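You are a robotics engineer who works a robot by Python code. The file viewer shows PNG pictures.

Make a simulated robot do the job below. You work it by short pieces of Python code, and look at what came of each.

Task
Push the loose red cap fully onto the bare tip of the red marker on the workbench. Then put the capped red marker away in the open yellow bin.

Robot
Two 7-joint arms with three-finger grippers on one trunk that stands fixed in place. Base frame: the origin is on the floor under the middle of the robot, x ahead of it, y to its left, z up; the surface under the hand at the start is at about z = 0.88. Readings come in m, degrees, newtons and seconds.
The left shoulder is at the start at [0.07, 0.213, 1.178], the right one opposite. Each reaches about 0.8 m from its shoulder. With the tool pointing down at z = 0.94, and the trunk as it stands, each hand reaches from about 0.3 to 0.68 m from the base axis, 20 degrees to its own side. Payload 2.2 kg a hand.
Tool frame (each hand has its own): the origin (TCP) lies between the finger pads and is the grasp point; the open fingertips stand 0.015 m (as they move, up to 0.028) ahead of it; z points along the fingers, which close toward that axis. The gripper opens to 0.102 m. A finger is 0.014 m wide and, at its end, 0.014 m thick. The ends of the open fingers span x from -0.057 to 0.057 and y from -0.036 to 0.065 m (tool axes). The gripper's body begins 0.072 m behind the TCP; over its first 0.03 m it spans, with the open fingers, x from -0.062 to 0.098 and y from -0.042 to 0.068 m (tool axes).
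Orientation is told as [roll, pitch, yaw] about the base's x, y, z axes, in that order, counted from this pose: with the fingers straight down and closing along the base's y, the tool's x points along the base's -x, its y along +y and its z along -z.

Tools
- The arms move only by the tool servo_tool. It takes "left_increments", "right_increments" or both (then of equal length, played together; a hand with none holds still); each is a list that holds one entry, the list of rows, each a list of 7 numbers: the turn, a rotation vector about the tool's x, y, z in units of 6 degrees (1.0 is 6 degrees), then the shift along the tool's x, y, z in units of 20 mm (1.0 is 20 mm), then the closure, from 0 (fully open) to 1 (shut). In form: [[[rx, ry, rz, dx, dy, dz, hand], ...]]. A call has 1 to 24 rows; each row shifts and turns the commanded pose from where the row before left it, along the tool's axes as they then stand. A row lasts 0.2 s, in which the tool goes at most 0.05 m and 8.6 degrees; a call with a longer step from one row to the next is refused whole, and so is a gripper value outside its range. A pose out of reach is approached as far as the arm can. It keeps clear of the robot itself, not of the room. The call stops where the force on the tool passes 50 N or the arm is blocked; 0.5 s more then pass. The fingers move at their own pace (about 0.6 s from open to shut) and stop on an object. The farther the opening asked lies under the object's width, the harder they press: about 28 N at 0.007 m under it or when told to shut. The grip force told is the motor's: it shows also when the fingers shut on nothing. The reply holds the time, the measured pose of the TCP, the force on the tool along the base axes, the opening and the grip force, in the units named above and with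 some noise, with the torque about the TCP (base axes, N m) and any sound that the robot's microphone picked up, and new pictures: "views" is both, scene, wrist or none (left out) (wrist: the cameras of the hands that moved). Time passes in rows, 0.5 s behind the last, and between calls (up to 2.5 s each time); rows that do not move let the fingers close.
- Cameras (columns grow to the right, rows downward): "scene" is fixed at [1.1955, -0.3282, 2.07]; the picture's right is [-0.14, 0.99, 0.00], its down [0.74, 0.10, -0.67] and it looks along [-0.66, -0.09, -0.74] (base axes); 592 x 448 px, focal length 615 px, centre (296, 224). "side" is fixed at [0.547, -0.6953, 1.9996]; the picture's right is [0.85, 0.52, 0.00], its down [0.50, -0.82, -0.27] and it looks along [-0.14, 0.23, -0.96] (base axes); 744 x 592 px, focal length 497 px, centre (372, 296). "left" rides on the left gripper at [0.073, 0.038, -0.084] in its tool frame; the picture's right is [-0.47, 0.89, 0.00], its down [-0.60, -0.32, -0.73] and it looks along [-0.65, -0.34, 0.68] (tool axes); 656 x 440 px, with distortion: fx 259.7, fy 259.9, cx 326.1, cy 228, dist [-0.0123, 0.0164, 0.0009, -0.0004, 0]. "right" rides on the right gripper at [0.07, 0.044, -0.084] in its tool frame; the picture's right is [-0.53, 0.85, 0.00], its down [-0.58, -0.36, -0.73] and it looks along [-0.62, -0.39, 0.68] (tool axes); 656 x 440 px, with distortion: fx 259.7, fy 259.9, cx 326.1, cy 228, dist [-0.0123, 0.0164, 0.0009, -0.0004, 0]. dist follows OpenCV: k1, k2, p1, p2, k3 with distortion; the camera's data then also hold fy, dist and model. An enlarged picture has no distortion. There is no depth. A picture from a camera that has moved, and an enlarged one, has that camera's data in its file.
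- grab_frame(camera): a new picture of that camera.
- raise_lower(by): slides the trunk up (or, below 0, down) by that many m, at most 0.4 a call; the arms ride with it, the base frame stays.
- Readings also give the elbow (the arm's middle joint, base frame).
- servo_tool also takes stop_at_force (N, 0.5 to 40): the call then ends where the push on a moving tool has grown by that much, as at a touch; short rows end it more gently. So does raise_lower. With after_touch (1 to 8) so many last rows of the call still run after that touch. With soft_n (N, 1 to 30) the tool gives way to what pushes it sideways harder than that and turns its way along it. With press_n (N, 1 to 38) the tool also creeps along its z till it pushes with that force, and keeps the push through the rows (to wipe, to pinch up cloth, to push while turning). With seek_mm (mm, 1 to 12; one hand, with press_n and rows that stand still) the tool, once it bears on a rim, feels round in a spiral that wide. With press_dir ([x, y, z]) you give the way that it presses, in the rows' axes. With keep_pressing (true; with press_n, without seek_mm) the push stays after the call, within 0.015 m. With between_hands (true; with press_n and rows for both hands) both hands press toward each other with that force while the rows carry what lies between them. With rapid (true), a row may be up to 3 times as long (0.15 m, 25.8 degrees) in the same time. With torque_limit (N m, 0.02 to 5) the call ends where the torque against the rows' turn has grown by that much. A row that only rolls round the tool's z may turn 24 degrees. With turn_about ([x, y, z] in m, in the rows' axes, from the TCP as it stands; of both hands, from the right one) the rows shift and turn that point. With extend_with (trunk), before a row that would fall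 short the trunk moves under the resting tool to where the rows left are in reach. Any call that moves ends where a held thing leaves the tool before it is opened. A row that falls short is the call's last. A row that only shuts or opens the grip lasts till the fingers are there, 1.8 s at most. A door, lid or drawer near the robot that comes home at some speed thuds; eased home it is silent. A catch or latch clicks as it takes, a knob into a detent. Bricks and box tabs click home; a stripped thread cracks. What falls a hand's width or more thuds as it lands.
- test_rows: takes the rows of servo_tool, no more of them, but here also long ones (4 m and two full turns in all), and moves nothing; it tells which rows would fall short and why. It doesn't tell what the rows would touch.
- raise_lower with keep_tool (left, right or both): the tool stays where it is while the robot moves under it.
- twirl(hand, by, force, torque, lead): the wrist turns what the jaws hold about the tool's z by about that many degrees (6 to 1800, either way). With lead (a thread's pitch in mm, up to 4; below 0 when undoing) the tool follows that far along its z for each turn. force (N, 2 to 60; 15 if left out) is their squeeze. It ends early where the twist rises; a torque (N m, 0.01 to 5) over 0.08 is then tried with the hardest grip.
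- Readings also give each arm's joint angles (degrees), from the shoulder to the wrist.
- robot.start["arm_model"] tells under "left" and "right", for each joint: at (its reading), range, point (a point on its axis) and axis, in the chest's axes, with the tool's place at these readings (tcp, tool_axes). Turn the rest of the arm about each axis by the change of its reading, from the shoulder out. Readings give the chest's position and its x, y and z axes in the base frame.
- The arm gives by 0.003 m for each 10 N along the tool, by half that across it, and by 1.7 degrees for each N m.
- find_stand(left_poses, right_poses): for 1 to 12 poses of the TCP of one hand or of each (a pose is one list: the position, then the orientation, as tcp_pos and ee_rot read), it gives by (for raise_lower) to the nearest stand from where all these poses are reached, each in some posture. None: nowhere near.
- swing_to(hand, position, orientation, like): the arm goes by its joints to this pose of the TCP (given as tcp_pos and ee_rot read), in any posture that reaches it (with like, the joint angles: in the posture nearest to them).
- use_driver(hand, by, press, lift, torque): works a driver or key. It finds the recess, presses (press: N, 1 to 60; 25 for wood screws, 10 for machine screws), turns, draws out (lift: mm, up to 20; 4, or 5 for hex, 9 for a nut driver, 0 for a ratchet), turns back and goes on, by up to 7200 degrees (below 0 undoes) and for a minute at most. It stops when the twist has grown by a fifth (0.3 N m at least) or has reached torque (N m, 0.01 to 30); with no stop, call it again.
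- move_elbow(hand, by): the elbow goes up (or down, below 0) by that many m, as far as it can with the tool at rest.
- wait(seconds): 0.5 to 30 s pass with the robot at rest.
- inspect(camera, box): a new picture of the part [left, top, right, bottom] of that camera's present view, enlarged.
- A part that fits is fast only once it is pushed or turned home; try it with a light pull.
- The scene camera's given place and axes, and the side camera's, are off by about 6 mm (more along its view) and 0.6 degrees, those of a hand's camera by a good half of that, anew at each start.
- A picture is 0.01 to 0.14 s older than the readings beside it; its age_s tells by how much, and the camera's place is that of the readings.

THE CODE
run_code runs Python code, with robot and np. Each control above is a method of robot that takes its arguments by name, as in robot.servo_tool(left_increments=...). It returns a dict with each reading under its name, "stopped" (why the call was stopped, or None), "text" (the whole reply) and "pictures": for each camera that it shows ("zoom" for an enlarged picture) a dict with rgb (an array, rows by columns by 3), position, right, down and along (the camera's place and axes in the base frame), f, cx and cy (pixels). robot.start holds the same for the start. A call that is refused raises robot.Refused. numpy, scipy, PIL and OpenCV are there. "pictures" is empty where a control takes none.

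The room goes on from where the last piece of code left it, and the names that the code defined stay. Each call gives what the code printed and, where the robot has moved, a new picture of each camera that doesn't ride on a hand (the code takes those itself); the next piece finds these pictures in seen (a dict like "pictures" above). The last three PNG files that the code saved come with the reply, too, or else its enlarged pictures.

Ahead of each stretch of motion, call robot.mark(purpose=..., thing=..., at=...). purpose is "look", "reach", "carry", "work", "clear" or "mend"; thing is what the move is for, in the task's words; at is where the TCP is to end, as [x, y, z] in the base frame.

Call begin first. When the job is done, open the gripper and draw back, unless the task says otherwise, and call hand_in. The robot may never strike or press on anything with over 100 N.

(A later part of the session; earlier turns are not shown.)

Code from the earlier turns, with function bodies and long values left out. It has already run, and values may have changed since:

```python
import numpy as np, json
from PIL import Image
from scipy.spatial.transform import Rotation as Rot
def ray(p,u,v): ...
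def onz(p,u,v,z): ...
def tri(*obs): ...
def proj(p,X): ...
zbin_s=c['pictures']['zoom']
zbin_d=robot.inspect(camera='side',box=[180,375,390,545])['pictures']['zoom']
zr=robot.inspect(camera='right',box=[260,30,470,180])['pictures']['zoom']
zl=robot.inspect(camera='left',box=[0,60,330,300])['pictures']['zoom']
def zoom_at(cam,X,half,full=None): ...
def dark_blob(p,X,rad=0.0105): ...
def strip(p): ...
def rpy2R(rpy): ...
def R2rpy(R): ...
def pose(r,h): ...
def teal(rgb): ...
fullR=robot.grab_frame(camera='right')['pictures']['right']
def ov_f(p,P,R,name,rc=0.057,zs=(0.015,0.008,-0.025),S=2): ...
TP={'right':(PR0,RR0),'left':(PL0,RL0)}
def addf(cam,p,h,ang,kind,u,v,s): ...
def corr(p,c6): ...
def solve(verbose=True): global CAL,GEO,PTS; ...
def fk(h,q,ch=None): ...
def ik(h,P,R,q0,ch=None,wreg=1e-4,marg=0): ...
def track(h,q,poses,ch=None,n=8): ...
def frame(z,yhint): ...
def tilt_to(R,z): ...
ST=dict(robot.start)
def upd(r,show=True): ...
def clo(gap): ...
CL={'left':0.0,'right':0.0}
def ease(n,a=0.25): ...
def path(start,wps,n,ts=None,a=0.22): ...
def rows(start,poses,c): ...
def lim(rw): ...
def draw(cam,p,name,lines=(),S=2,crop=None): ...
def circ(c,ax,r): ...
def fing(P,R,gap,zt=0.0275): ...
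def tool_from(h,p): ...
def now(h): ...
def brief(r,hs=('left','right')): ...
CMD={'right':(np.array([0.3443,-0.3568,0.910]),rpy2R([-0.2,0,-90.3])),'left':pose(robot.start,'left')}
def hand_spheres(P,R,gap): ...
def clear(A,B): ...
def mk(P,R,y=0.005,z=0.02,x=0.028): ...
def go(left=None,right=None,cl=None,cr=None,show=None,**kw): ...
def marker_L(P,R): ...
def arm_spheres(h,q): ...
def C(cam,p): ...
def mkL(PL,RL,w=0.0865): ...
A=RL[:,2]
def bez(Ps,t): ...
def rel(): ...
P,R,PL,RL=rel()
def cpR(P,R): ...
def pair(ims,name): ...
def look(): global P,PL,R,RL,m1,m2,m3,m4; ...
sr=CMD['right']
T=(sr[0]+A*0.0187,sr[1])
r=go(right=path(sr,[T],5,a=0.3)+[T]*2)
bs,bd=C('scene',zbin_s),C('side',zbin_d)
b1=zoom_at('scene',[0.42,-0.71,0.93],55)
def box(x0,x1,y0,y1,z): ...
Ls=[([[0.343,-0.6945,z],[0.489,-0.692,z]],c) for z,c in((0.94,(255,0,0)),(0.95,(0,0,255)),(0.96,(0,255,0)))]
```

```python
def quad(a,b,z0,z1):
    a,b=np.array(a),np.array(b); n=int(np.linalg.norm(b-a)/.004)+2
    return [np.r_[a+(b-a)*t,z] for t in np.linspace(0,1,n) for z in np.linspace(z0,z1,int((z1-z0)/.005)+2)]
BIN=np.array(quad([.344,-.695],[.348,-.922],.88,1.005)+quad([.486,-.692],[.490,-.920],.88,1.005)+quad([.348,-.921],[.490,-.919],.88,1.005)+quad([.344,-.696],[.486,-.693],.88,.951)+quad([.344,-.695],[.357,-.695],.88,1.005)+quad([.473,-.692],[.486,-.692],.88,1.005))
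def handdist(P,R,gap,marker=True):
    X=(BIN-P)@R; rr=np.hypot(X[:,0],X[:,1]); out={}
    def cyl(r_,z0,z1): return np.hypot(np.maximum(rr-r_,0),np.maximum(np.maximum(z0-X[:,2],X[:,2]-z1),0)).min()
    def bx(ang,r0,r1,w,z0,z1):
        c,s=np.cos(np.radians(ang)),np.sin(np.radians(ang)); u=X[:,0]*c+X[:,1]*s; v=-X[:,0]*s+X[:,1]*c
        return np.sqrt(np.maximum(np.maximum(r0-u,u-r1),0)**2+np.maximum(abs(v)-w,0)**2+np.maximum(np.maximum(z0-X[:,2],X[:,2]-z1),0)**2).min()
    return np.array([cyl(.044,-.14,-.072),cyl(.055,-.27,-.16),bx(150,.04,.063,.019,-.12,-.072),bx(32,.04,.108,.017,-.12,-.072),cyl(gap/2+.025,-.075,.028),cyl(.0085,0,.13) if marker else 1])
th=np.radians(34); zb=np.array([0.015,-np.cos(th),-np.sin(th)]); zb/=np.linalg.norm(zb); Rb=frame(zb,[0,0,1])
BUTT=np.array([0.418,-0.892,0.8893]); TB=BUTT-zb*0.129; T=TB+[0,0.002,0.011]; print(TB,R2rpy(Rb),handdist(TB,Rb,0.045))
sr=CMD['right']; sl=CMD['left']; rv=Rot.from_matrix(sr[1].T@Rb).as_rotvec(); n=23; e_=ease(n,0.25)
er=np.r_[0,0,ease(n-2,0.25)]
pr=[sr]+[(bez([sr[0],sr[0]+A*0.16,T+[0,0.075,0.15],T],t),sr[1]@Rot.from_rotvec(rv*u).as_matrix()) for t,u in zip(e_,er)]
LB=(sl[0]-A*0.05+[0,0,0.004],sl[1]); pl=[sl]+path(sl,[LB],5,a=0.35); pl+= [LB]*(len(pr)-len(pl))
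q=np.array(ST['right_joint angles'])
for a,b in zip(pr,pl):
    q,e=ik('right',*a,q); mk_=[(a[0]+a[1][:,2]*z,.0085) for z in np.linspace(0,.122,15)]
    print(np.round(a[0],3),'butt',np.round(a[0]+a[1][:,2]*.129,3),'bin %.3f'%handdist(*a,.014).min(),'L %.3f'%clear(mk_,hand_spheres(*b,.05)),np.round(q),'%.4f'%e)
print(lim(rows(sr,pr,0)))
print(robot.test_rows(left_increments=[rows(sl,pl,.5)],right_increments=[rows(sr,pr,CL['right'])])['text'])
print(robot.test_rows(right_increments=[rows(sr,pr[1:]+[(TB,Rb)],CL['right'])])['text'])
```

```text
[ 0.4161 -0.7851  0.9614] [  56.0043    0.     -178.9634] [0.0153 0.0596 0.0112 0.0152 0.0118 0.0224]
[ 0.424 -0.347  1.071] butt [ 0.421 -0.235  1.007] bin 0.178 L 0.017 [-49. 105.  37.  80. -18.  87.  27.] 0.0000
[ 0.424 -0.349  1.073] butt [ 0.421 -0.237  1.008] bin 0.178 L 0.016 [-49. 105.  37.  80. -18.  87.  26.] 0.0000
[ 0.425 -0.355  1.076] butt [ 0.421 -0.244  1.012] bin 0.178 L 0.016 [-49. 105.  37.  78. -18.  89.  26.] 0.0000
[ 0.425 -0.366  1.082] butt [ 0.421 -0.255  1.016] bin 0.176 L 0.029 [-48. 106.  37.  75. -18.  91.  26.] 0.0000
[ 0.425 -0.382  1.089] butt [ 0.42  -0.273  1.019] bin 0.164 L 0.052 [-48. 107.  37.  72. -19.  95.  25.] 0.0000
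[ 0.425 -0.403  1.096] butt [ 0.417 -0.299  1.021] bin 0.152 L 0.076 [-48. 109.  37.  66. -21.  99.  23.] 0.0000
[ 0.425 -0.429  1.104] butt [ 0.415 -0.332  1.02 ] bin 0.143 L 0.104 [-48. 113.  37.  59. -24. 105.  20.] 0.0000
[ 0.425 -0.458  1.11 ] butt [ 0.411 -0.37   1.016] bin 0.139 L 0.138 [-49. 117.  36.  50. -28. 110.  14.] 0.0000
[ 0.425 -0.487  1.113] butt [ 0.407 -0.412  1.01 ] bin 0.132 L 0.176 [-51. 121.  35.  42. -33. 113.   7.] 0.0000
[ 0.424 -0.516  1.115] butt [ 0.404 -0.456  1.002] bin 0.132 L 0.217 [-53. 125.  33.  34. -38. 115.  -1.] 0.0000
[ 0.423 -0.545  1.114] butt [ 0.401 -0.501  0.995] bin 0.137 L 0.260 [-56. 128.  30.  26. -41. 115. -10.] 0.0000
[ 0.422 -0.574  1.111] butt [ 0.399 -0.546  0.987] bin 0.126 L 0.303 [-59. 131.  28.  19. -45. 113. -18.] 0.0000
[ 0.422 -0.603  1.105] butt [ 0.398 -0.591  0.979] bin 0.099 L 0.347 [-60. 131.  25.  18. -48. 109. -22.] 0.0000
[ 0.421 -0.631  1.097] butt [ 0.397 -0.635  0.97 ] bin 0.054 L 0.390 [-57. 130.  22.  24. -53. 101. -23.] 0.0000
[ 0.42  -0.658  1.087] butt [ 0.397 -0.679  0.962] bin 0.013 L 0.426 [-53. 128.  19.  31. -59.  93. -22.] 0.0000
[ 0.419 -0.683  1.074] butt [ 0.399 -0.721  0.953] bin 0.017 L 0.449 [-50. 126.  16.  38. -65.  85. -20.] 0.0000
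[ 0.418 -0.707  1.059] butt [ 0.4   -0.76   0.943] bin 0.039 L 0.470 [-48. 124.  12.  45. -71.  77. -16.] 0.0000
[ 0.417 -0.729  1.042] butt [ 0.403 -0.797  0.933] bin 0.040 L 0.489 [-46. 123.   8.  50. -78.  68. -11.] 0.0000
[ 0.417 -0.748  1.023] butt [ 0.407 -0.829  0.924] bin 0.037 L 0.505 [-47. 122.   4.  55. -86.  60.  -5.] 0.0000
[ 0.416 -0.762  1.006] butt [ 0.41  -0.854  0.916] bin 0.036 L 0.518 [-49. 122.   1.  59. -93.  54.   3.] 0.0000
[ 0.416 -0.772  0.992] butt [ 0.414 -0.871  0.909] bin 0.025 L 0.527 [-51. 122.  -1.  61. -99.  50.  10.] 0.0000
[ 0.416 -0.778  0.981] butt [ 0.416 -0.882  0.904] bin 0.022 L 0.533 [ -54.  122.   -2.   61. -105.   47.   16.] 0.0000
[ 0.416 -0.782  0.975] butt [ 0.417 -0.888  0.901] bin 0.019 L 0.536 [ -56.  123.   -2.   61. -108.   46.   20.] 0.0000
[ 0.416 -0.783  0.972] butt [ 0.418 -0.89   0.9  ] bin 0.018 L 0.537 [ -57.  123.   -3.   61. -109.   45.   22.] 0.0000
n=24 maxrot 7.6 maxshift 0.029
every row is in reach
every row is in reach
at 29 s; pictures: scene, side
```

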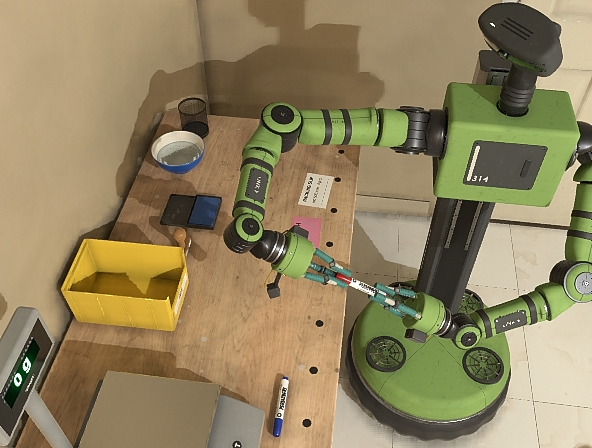

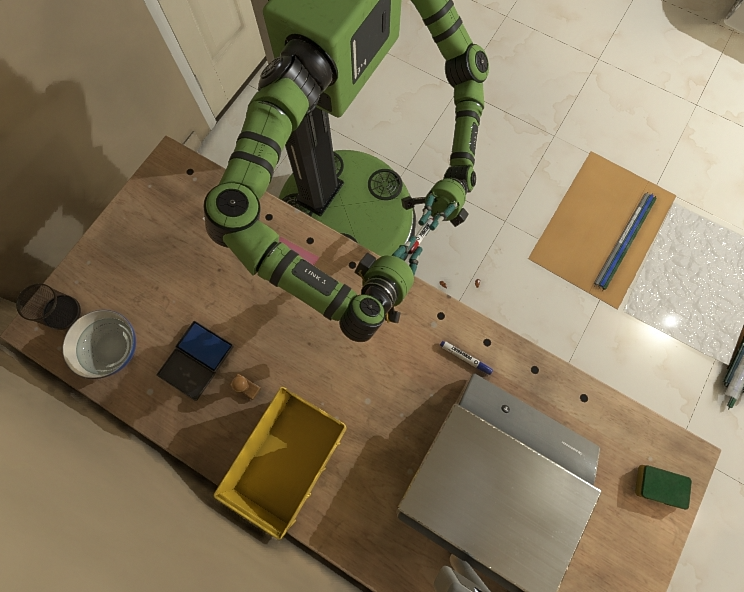

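```python
n=22; e_=ease(n,0.27)
pr=[sr]*2+[(bez([sr[0],sr[0]+A*0.10+[0,0,0.015],T+[0,0.10,0.165],T],t),sr[1]@Rot.from_rotvec(rv*u).as_matrix()) for t,u in zip(e_,np.r_[ease(n-2,0.25),1,1])]
LB=(sl[0]-A*0.055+[0,0,0.004],sl[1]); pl=[sl]+path(sl,[LB],5,a=0.3); pl+= [LB]*(len(pr)-len(pl))
q=np.array(ST['right_joint angles']); prev=sr
for a,b in zip(pr,pl):
    q,e=ik('right',*a,q); mk_=[(a[0]+a[1][:,2]*z,.0085) for z in np.linspace(0,.122,15)]
    dm=min(handdist(*x,.014).min() for x in path(prev,[a],4,a=0)); prev=a
    print(np.round(a[0],3),'butt',np.round(a[0]+a[1][:,2]*.129,3),'bin %.3f'%dm,'L %.3f'%clear(mk_,hand_spheres(*b,.05)),np.round(q),'%.4f'%e)
print(lim(rows(sr,pr,0)))
print(robot.test_rows(left_increments=[rows(sl,pl,.5)],right_increments=[rows(sr,pr,CL['right'])])['text'])
print(robot.test_rows(right_increments=[rows(sr,pr[1:]+[(TB,Rb)],CL['right'])])['text'])
```

```text
[ 0.424 -0.347  1.071] butt [ 0.421 -0.235  1.007] bin 0.178 L 0.017 [-49. 105.  37.  80. -18.  87.  27.] 0.0000
[ 0.424 -0.347  1.071] butt [ 0.421 -0.235  1.007] bin 0.178 L 0.016 [-49. 105.  37.  80. -18.  87.  27.] 0.0000
[ 0.424 -0.348  1.072] butt [ 0.42  -0.237  1.007] bin 0.179 L 0.014 [-48. 105.  37.  80. -19.  87.  27.] 0.0000
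[ 0.425 -0.353  1.075] butt [ 0.419 -0.244  1.005] bin 0.184 L 0.018 [-47. 106.  37.  79. -20.  88.  27.] 0.0000
[ 0.425 -0.36   1.08 ] butt [ 0.416 -0.257  1.003] bin 0.185 L 0.034 [-46. 107.  37.  78. -23.  90.  28.] 0.0000
[ 0.425 -0.372  1.086] butt [ 0.413 -0.276  1.   ] bin 0.182 L 0.052 [-44. 109.  37.  76. -27.  93.  28.] 0.0000
[ 0.425 -0.389  1.093] butt [ 0.41  -0.304  0.997] bin 0.182 L 0.075 [-42. 112.  36.  74. -32.  96.  27.] 0.0000
[ 0.425 -0.411  1.101] butt [ 0.406 -0.341  0.994] bin 0.184 L 0.108 [-40. 115.  35.  71. -37. 100.  24.] 0.0000
[ 0.424 -0.438  1.107] butt [ 0.403 -0.383  0.992] bin 0.179 L 0.148 [-39. 117.  34.  67. -43. 103.  21.] 0.0000
[ 0.424 -0.467  1.11 ] butt [ 0.401 -0.428  0.989] bin 0.176 L 0.192 [-38. 120.  33.  65. -49. 104.  16.] 0.0000
[ 0.423 -0.497  1.112] butt [ 0.399 -0.475  0.987] bin 0.176 L 0.238 [-37. 121.  31.  63. -56. 104.  11.] 0.0000
[ 0.422 -0.528  1.111] butt [ 0.399 -0.524  0.985] bin 0.161 L 0.285 [-36. 122.  29.  63. -62. 102.   7.] 0.0000
[ 0.421 -0.56   1.108] butt [ 0.399 -0.574  0.982] bin 0.117 L 0.332 [-35. 122.  26.  63. -69.  99.   4.] 0.0000
[ 0.42  -0.592  1.102] butt [ 0.399 -0.623  0.979] bin 0.070 L 0.372 [-34. 121.  23.  65. -76.  95.   2.] 0.0000
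[ 0.42  -0.624  1.093] butt [ 0.401 -0.671  0.975] bin 0.030 L 0.402 [-33. 120.  20.  67. -84.  90.   1.] 0.0000
[ 0.419 -0.655  1.082] butt [ 0.404 -0.718  0.97 ] bin 0.016 L 0.428 [-33. 118.  17.  69. -91.  85.   1.] 0.0000
[ 0.418 -0.684  1.067] butt [ 0.407 -0.762  0.965] bin 0.030 L 0.454 [ -33.  117.   14.   72. -100.   79.    3.] 0.0000
[ 0.417 -0.713  1.049] butt [ 0.41  -0.802  0.956] bin 0.038 L 0.478 [ -35.  115.   11.   73. -108.   73.    6.] 0.0000
[ 0.417 -0.737  1.029] butt [ 0.414 -0.835  0.945] bin 0.039 L 0.499 [ -39.  114.    9.   72. -114.   67.   10.] 0.0000
[ 0.416 -0.755  1.01 ] butt [ 0.416 -0.858  0.933] bin 0.036 L 0.515 [ -44.  114.    9.   70. -118.   62.   13.] 0.0000
[ 0.416 -0.768  0.995] butt [ 0.417 -0.874  0.921] bin 0.024 L 0.527 [ -50.  114.   10.   67. -120.   58.   16.] 0.0000
[ 0.416 -0.777  0.983] butt [ 0.418 -0.884  0.91 ] bin 0.020 L 0.536 [ -54.  115.   11.   64. -120.   55.   17.] 0.0000
[ 0.416 -0.781  0.975] butt [ 0.418 -0.888  0.903] bin 0.018 L 0.540 [ -57.  115.   12.   62. -119.   53.   17.] 0.0000
[ 0.416 -0.783  0.972] butt [ 0.418 -0.89   0.9  ] bin 0.018 L 0.542 [ -58.  115.   12.   61. -119.   53.   18.] 0.0000
n=24 maxrot 8.0 maxshift 0.033
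every row is in reach
every row is in reach
at 29 s; pictures: scene, side
```

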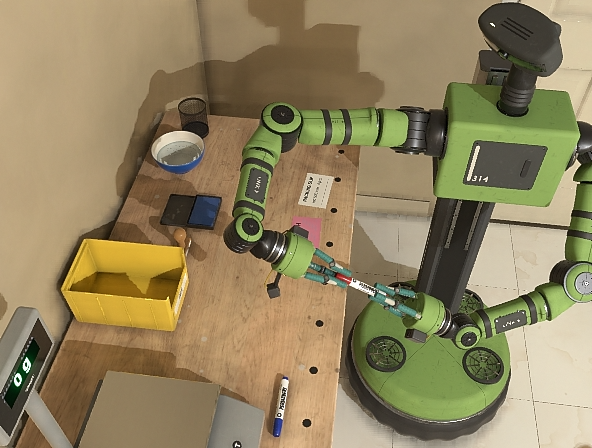

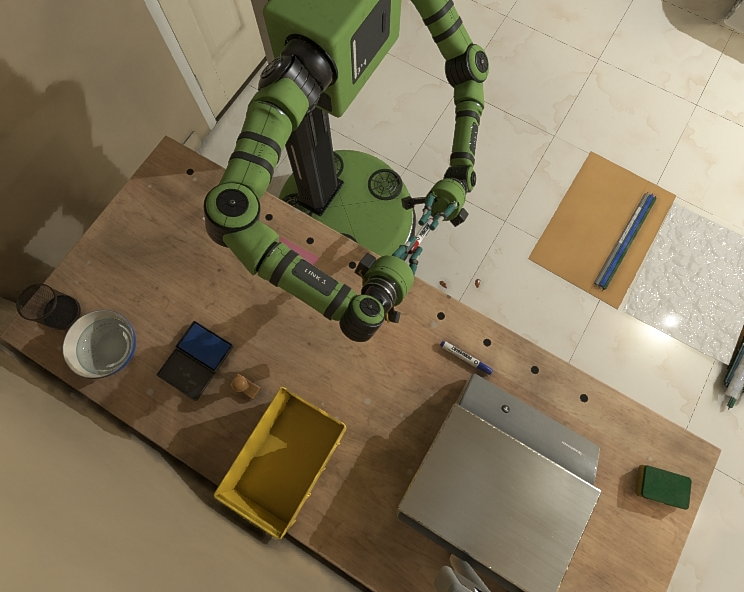

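```python
T=TB+[0,0.004,0.018]
pr=[(bez([sr[0],sr[0]+A*0.10+[0,0,0.02],T+[0,0.10,0.205],T],t),sr[1]@Rot.from_rotvec(rv*u).as_matrix()) for t,u in zip(e_,np.r_[ease(n-2,0.25),1,1])]
dm=min(handdist(*x,.014).min() for a,b in zip([sr]+pr,pr) for x in path(a,[b],4,a=0)); tt=robot.test_rows(right_increments=[rows(sr,pr+[(TB,Rb)],CL['right'])])['text']; print(dm,tt,lim(rows(sr,pr,0)))
assert dm>0.015 and tt.startswith('every')
robot.mark(purpose='clear',thing='capped red marker',at=[float(x) for x in LB[0]])
r=go(left=[sl]+path(sl,[LB],4,a=0.3),cl=clo(0.05))
assert not r['stopped'] and r['right_finger_gap']>0.011
robot.mark(purpose='carry',thing='capped red marker to the yellow bin',at=[float(x) for x in TB])
r=go(right=pr,show=['right'])
P,R=pose(ST,'right'); print(handdist(P,R,.014))
m1=zoom_at('scene',[0.425,-0.785,0.96],75); m2=zoom_at('side',[0.42,-0.79,0.96],85); m3=robot.grab_frame(camera='right')['pictures']['right']
draw('scene',m1,'a.png',[]); draw('side',m2,'b.png',[],S=1); draw('right',m3,'c.png',[],S=1)
```

```text
0.019740924285229944 every row is in reach n=22 maxrot 8.0 maxshift 0.034
t 32.2 stopped: None chest z 1.1787
  left [0.4166, -0.1908, 0.9859] [-120.1, -3.1, 3.7] F [0.4, 0.7, 1.0] T [0.0, -0.02, -0.02] gap 0.0491 grip 0.1 q [43.4, 8.2, -81.5, 71.9, 19.0, 48.1, 116.6]
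  right [0.4236, -0.3467, 1.0697] [-54.1, -31.3, 161.4] F [0.4, 0.1, -1.2] T [-0.03, 0.02, 0.02] gap 0.013 grip 27.1 q [-48.7, 104.6, 37.2, 80.3, -18.2, 87.1, 26.5]
t 37.1 stopped: None chest z 1.179
  right [0.4169, -0.7823, 0.9803] [56.1, -0.1, -178.9] F [0.0, 1.1, 0.8] T [0.02, -0.01, 0.0] gap 0.013 grip 28.4 q [-56.1, 115.0, 11.5, 62.4, -119.4, 53.8, 16.6]
[0.0207 0.0728 0.0284 0.0314 0.0352 0.0251]
at 37 s; pictures: scene, side, a.png, b.png, c.png
```

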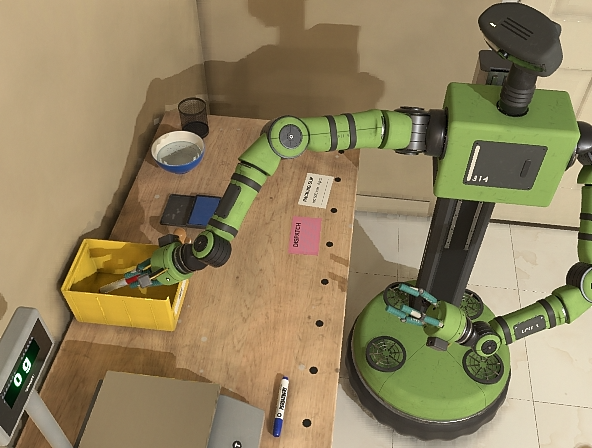

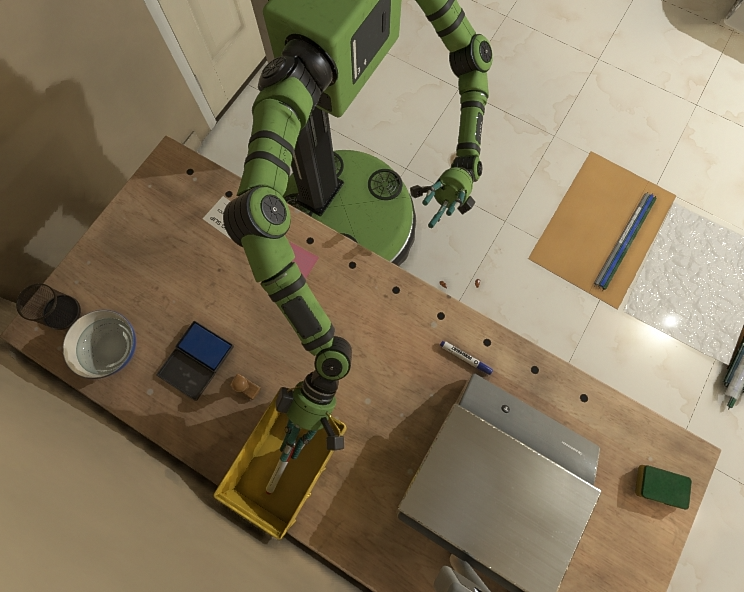

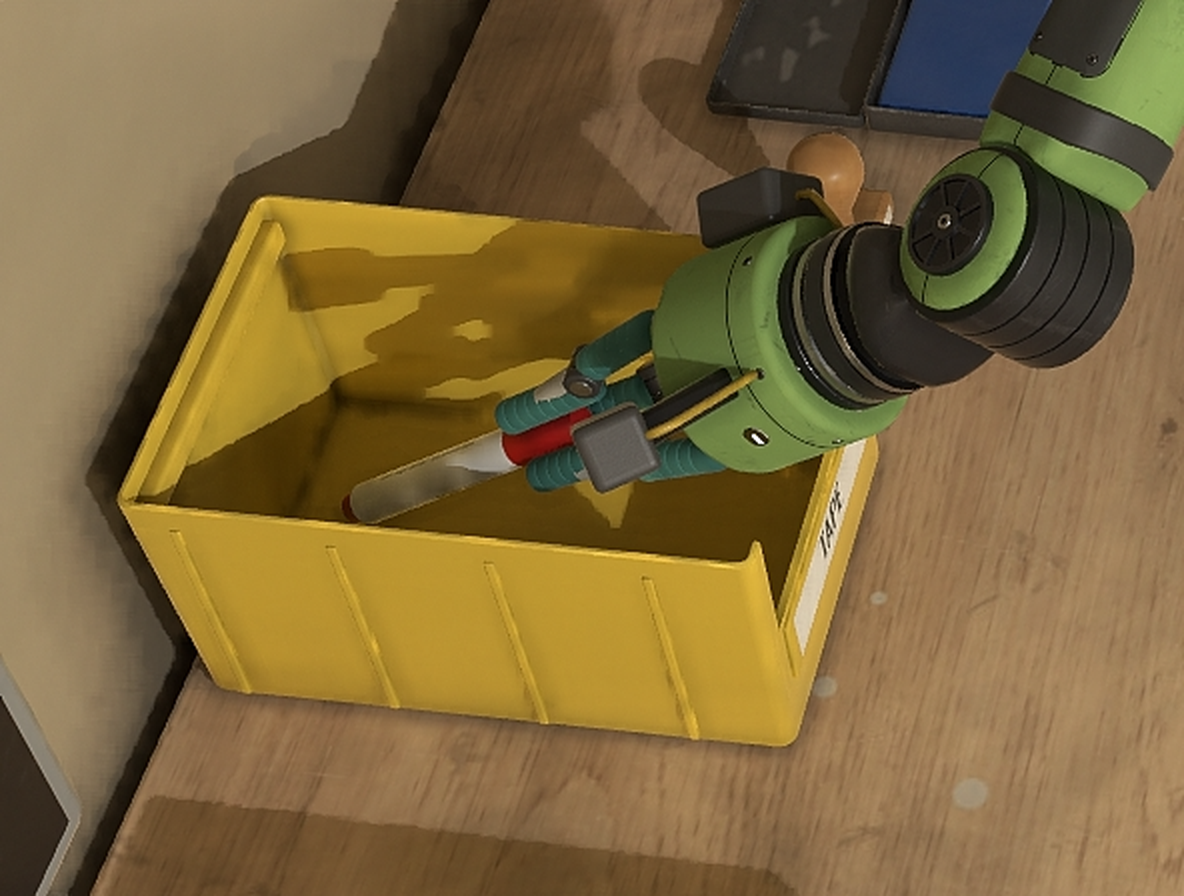

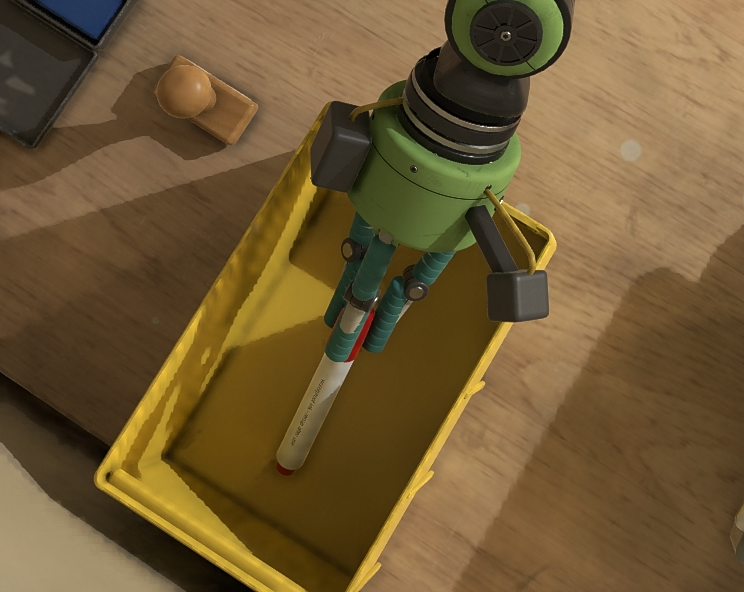

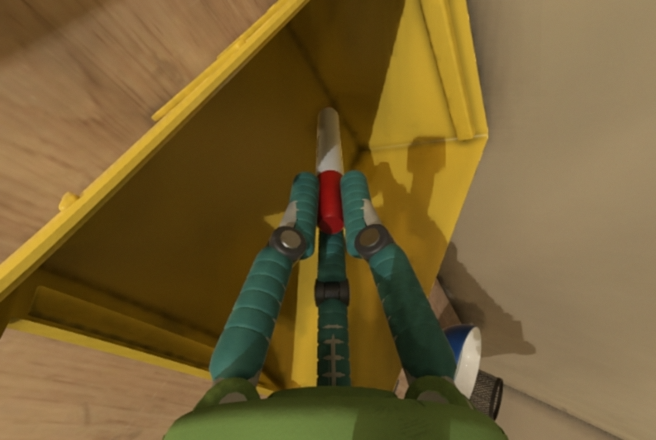

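```python
sr=CMD['right']
robot.mark(purpose='carry',thing='capped red marker into the yellow bin',at=[float(x) for x in TB])
r=go(right=path(sr,[(TB+[0,0.001,-0.0003],Rb)],5,a=0.35),stop_at_force=2.5,show=['right'])
assert ST['right_tcp_pos'][2]<0.969
sr=CMD['right']; OUT=np.array([0.415,-0.655,1.085])
robot.mark(purpose='clear',thing='capped red marker',at=[float(x) for x in OUT])
r=go(right=[sr]*3,cr=[clo(0.019),clo(0.026),clo(0.042)],show=['right'])
m2=zoom_at('side',[0.42,-0.81,0.92],65); m3=robot.grab_frame(camera='right')['pictures']['right']
draw('side',m2,'b.png',[],S=1); draw('right',m3,'c.png',[],S=1)
```

```text
t 38.5 stopped: None chest z 1.1783
  right [0.416, -0.7848, 0.9634] [56.4, -0.1, -179.0] F [0.6, 0.3, 1.3] T [-0.15, 0.01, 0.02] gap 0.013 grip 27.6 q [-61.8, 116.2, 12.7, 59.8, -118.5, 51.3, 18.8]
t 39.9 stopped: None chest z 1.179
  right [0.4155, -0.7843, 0.9616] [55.9, -0.2, -179.0] F [-0.3, -0.2, 0.7] T [0.02, 0.02, 0.03] gap 0.0405 grip 0.1 q [-61.9, 116.2, 12.8, 59.6, -117.9, 51.1, 18.2]
   left_mean force : [0.15, 0.04, 0.3]
   right_mean force : [-0.05, 0.12, 0.43]
at 40 s; pictures: scene, side, b.png, c.png
```

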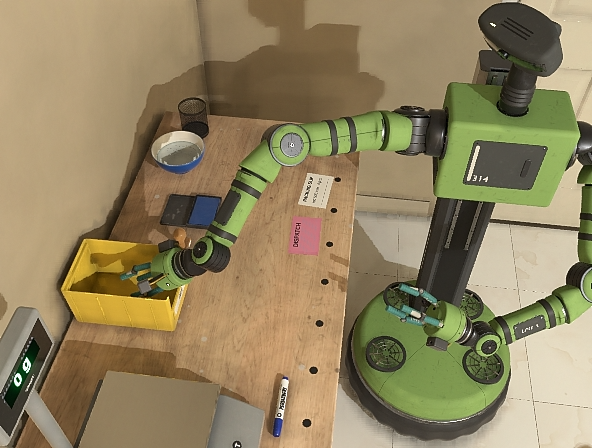

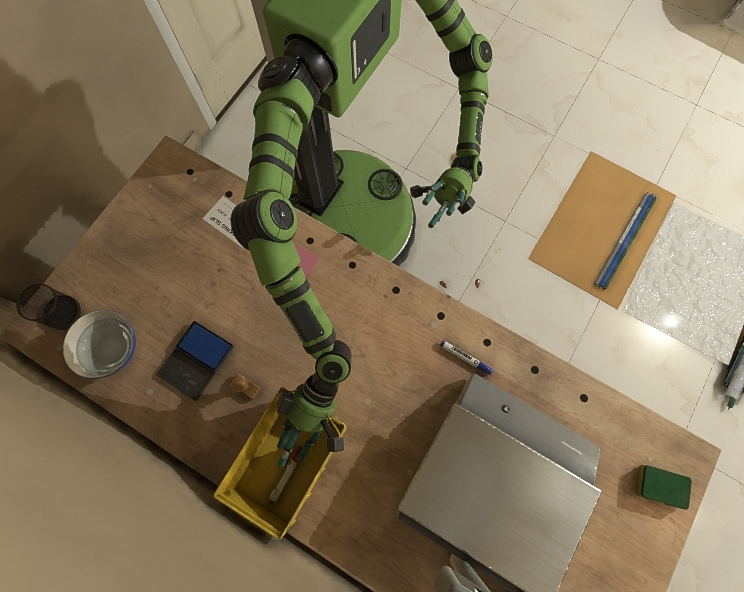

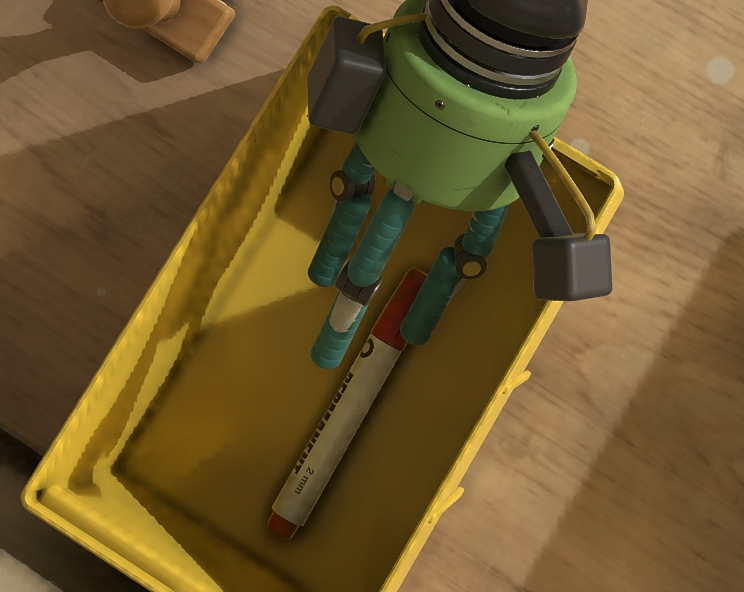

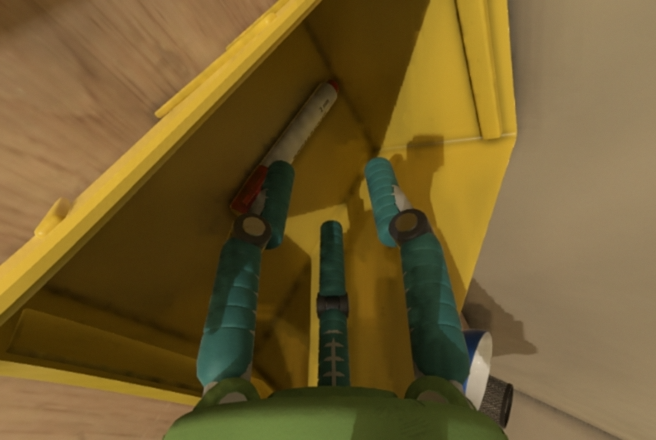

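```python
sr=CMD['right']; OUT=np.array([0.415,-0.65,1.095]); pr=path(sr,[(OUT,Rb)],8,a=0.3); gaps=[.042]*5+[.06,.085,.1]
dm=min(handdist(*a,g_,False).min() for a,g_ in zip(pr,gaps)); tt=robot.test_rows(right_increments=[rows(sr,pr,[clo(g_) for g_ in gaps])])['text']; print(dm,tt); assert dm>0.01 and tt.startswith('every')
robot.mark(purpose='clear',thing='yellow bin',at=[float(x) for x in OUT])
r=go(right=pr,cr=[clo(g_) for g_ in gaps])
m2=zoom_at('side',[0.42,-0.84,0.885],38); draw('side',m2,'b.png',[],S=1)
f=robot.grab_frame(camera='side')['pictures']['side']
Image.blend(Image.fromarray(robot.start['pictures']['side']['rgb']),Image.fromarray(f['rgb']),0.5).resize((1488,1184),Image.LANCZOS).save('c.png')
```

```text
0.013805286092975495 every row is in reach
t 42.1 stopped: None chest z 1.1795
  left [0.417, -0.1922, 0.9869] [-120.2, -2.9, 3.6] F [0.0, -0.2, 0.3] T [0.03, -0.01, -0.01] gap 0.0491 grip 0.1 q [43.4, 8.1, -81.6, 71.6, 18.9, 48.4, 116.6]
  right [0.4166, -0.6504, 1.0955] [56.0, -0.2, -178.9] F [-0.2, 0.3, -0.9] T [0.01, -0.01, -0.01] gap 0.0997 grip 0.0 q [-21.2, 116.3, 4.7, 95.6, -121.9, 84.5, 19.4]
at 42 s; pictures: scene, side, b.png, c.png
```

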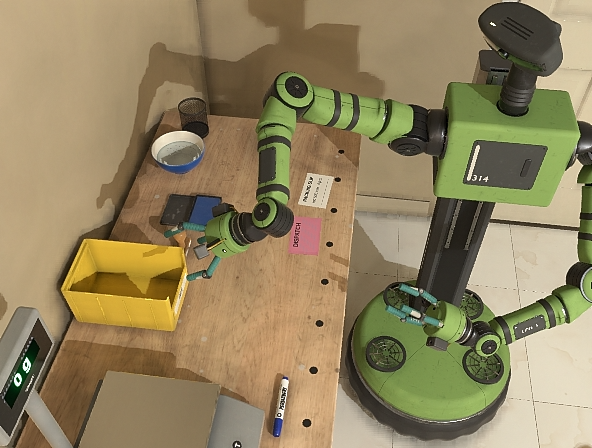

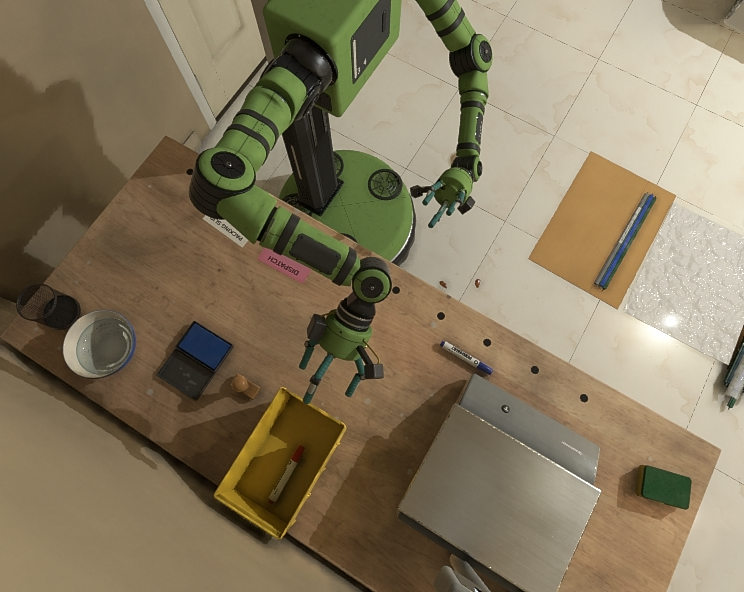

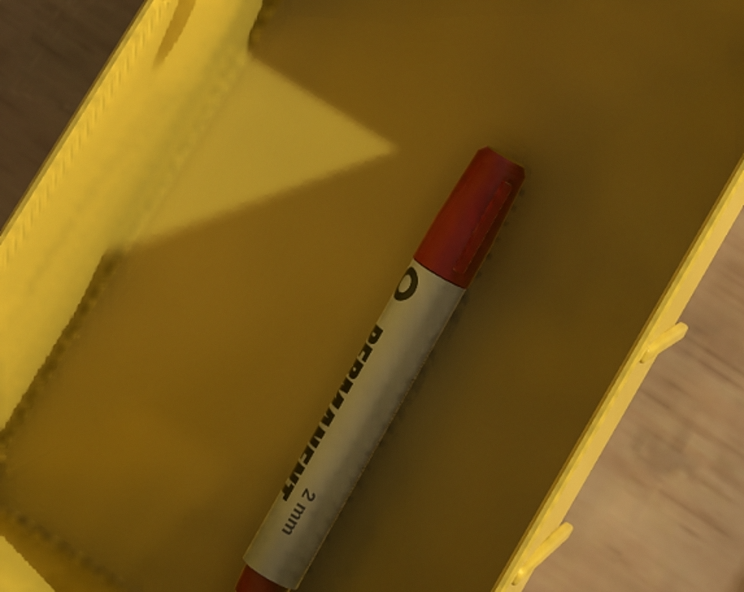

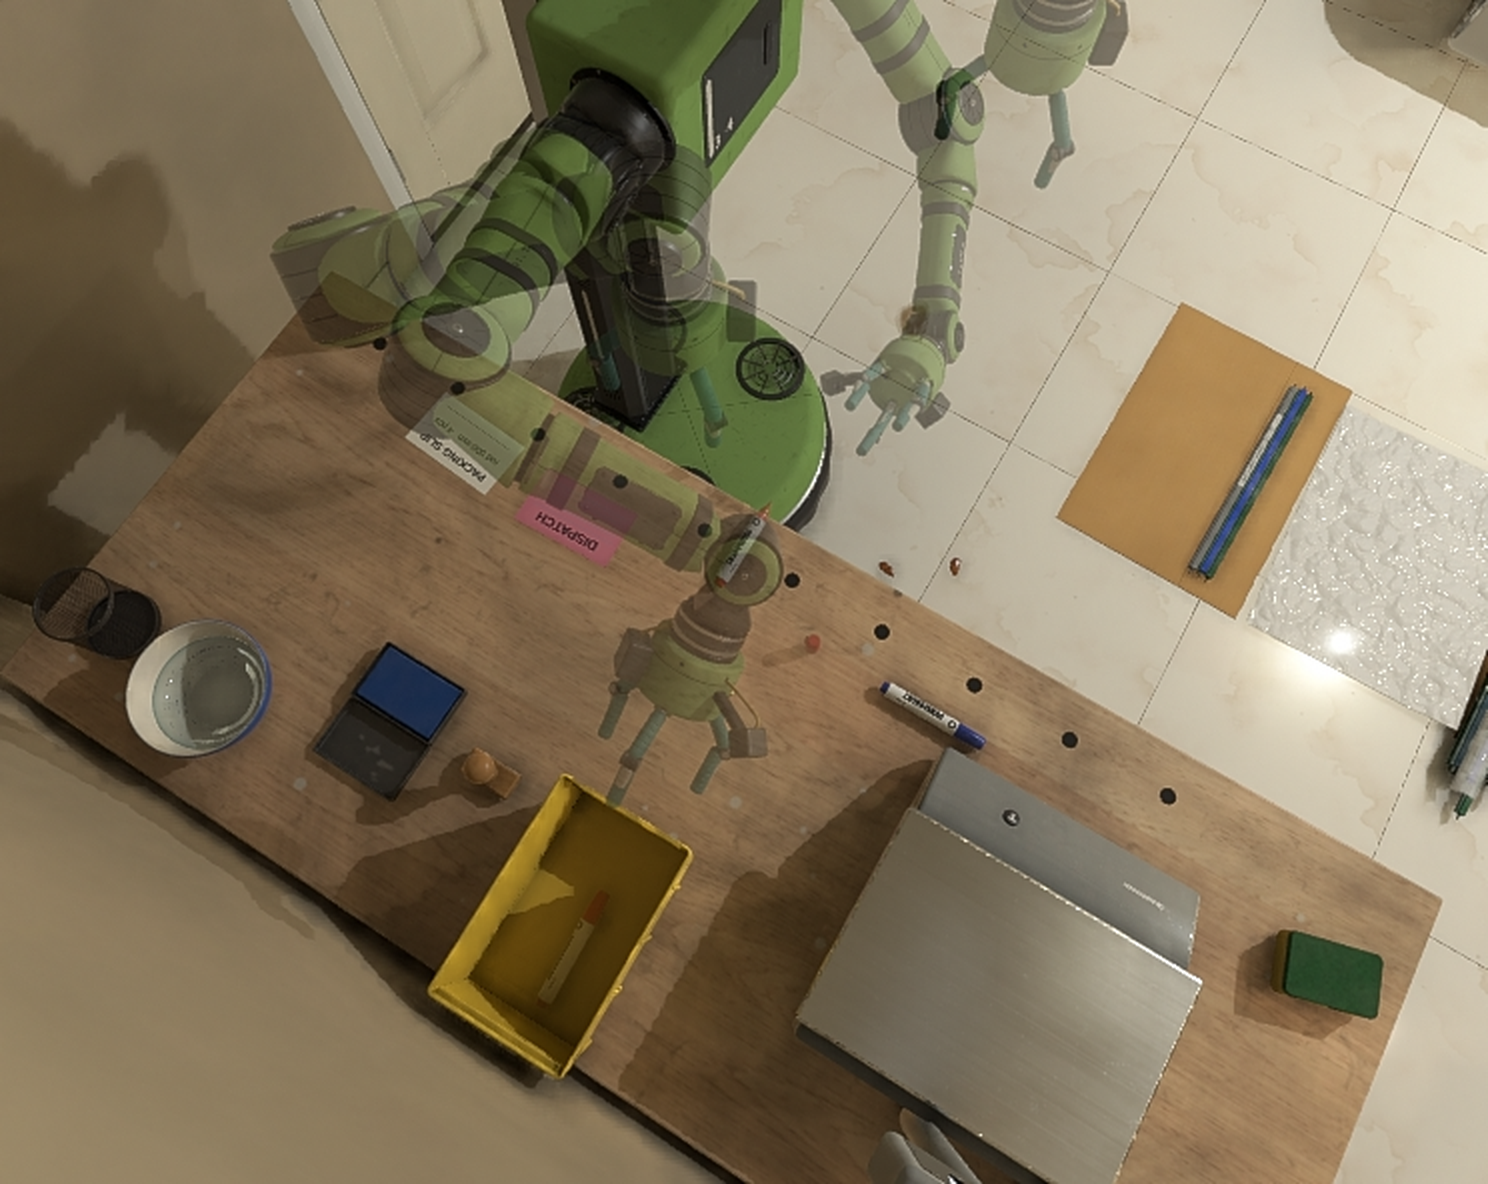

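```python
k=C('side',m2); a,b,c_=[onz(k,*uv,.8915) for uv in[(270,576),(440,274),(505,156)]]
print('barrel',np.linalg.norm(a-b),'cap incl. any gap',np.linalg.norm(b-c_),'(blue: 0.0863, 0.0344)')
z=zoom_at('side',onz(m2,440,274,.8915),14)
```

```text
barrel 0.0864143993389357 cap incl. any gap 0.03456538029541663 (blue: 0.0863, 0.0344)
at 42 s; pictures: 171_zoom.png
```

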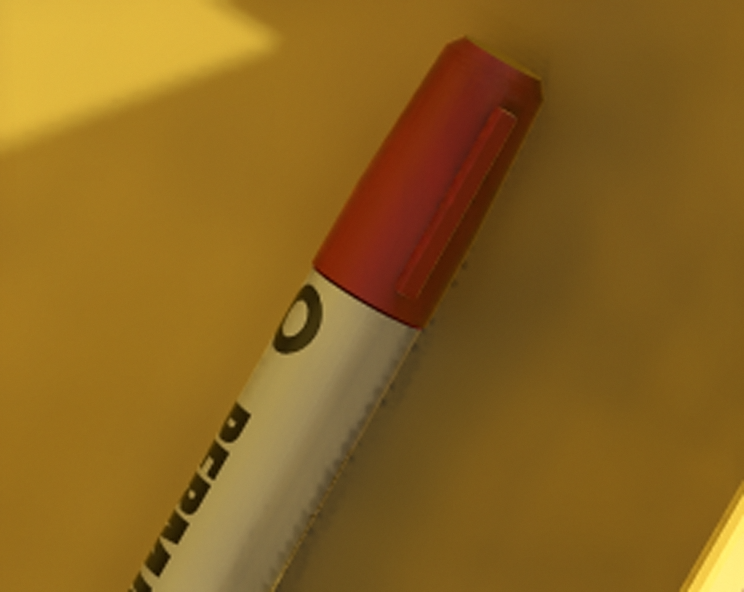

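Request:
hand_in()

```text
Handed in.
```

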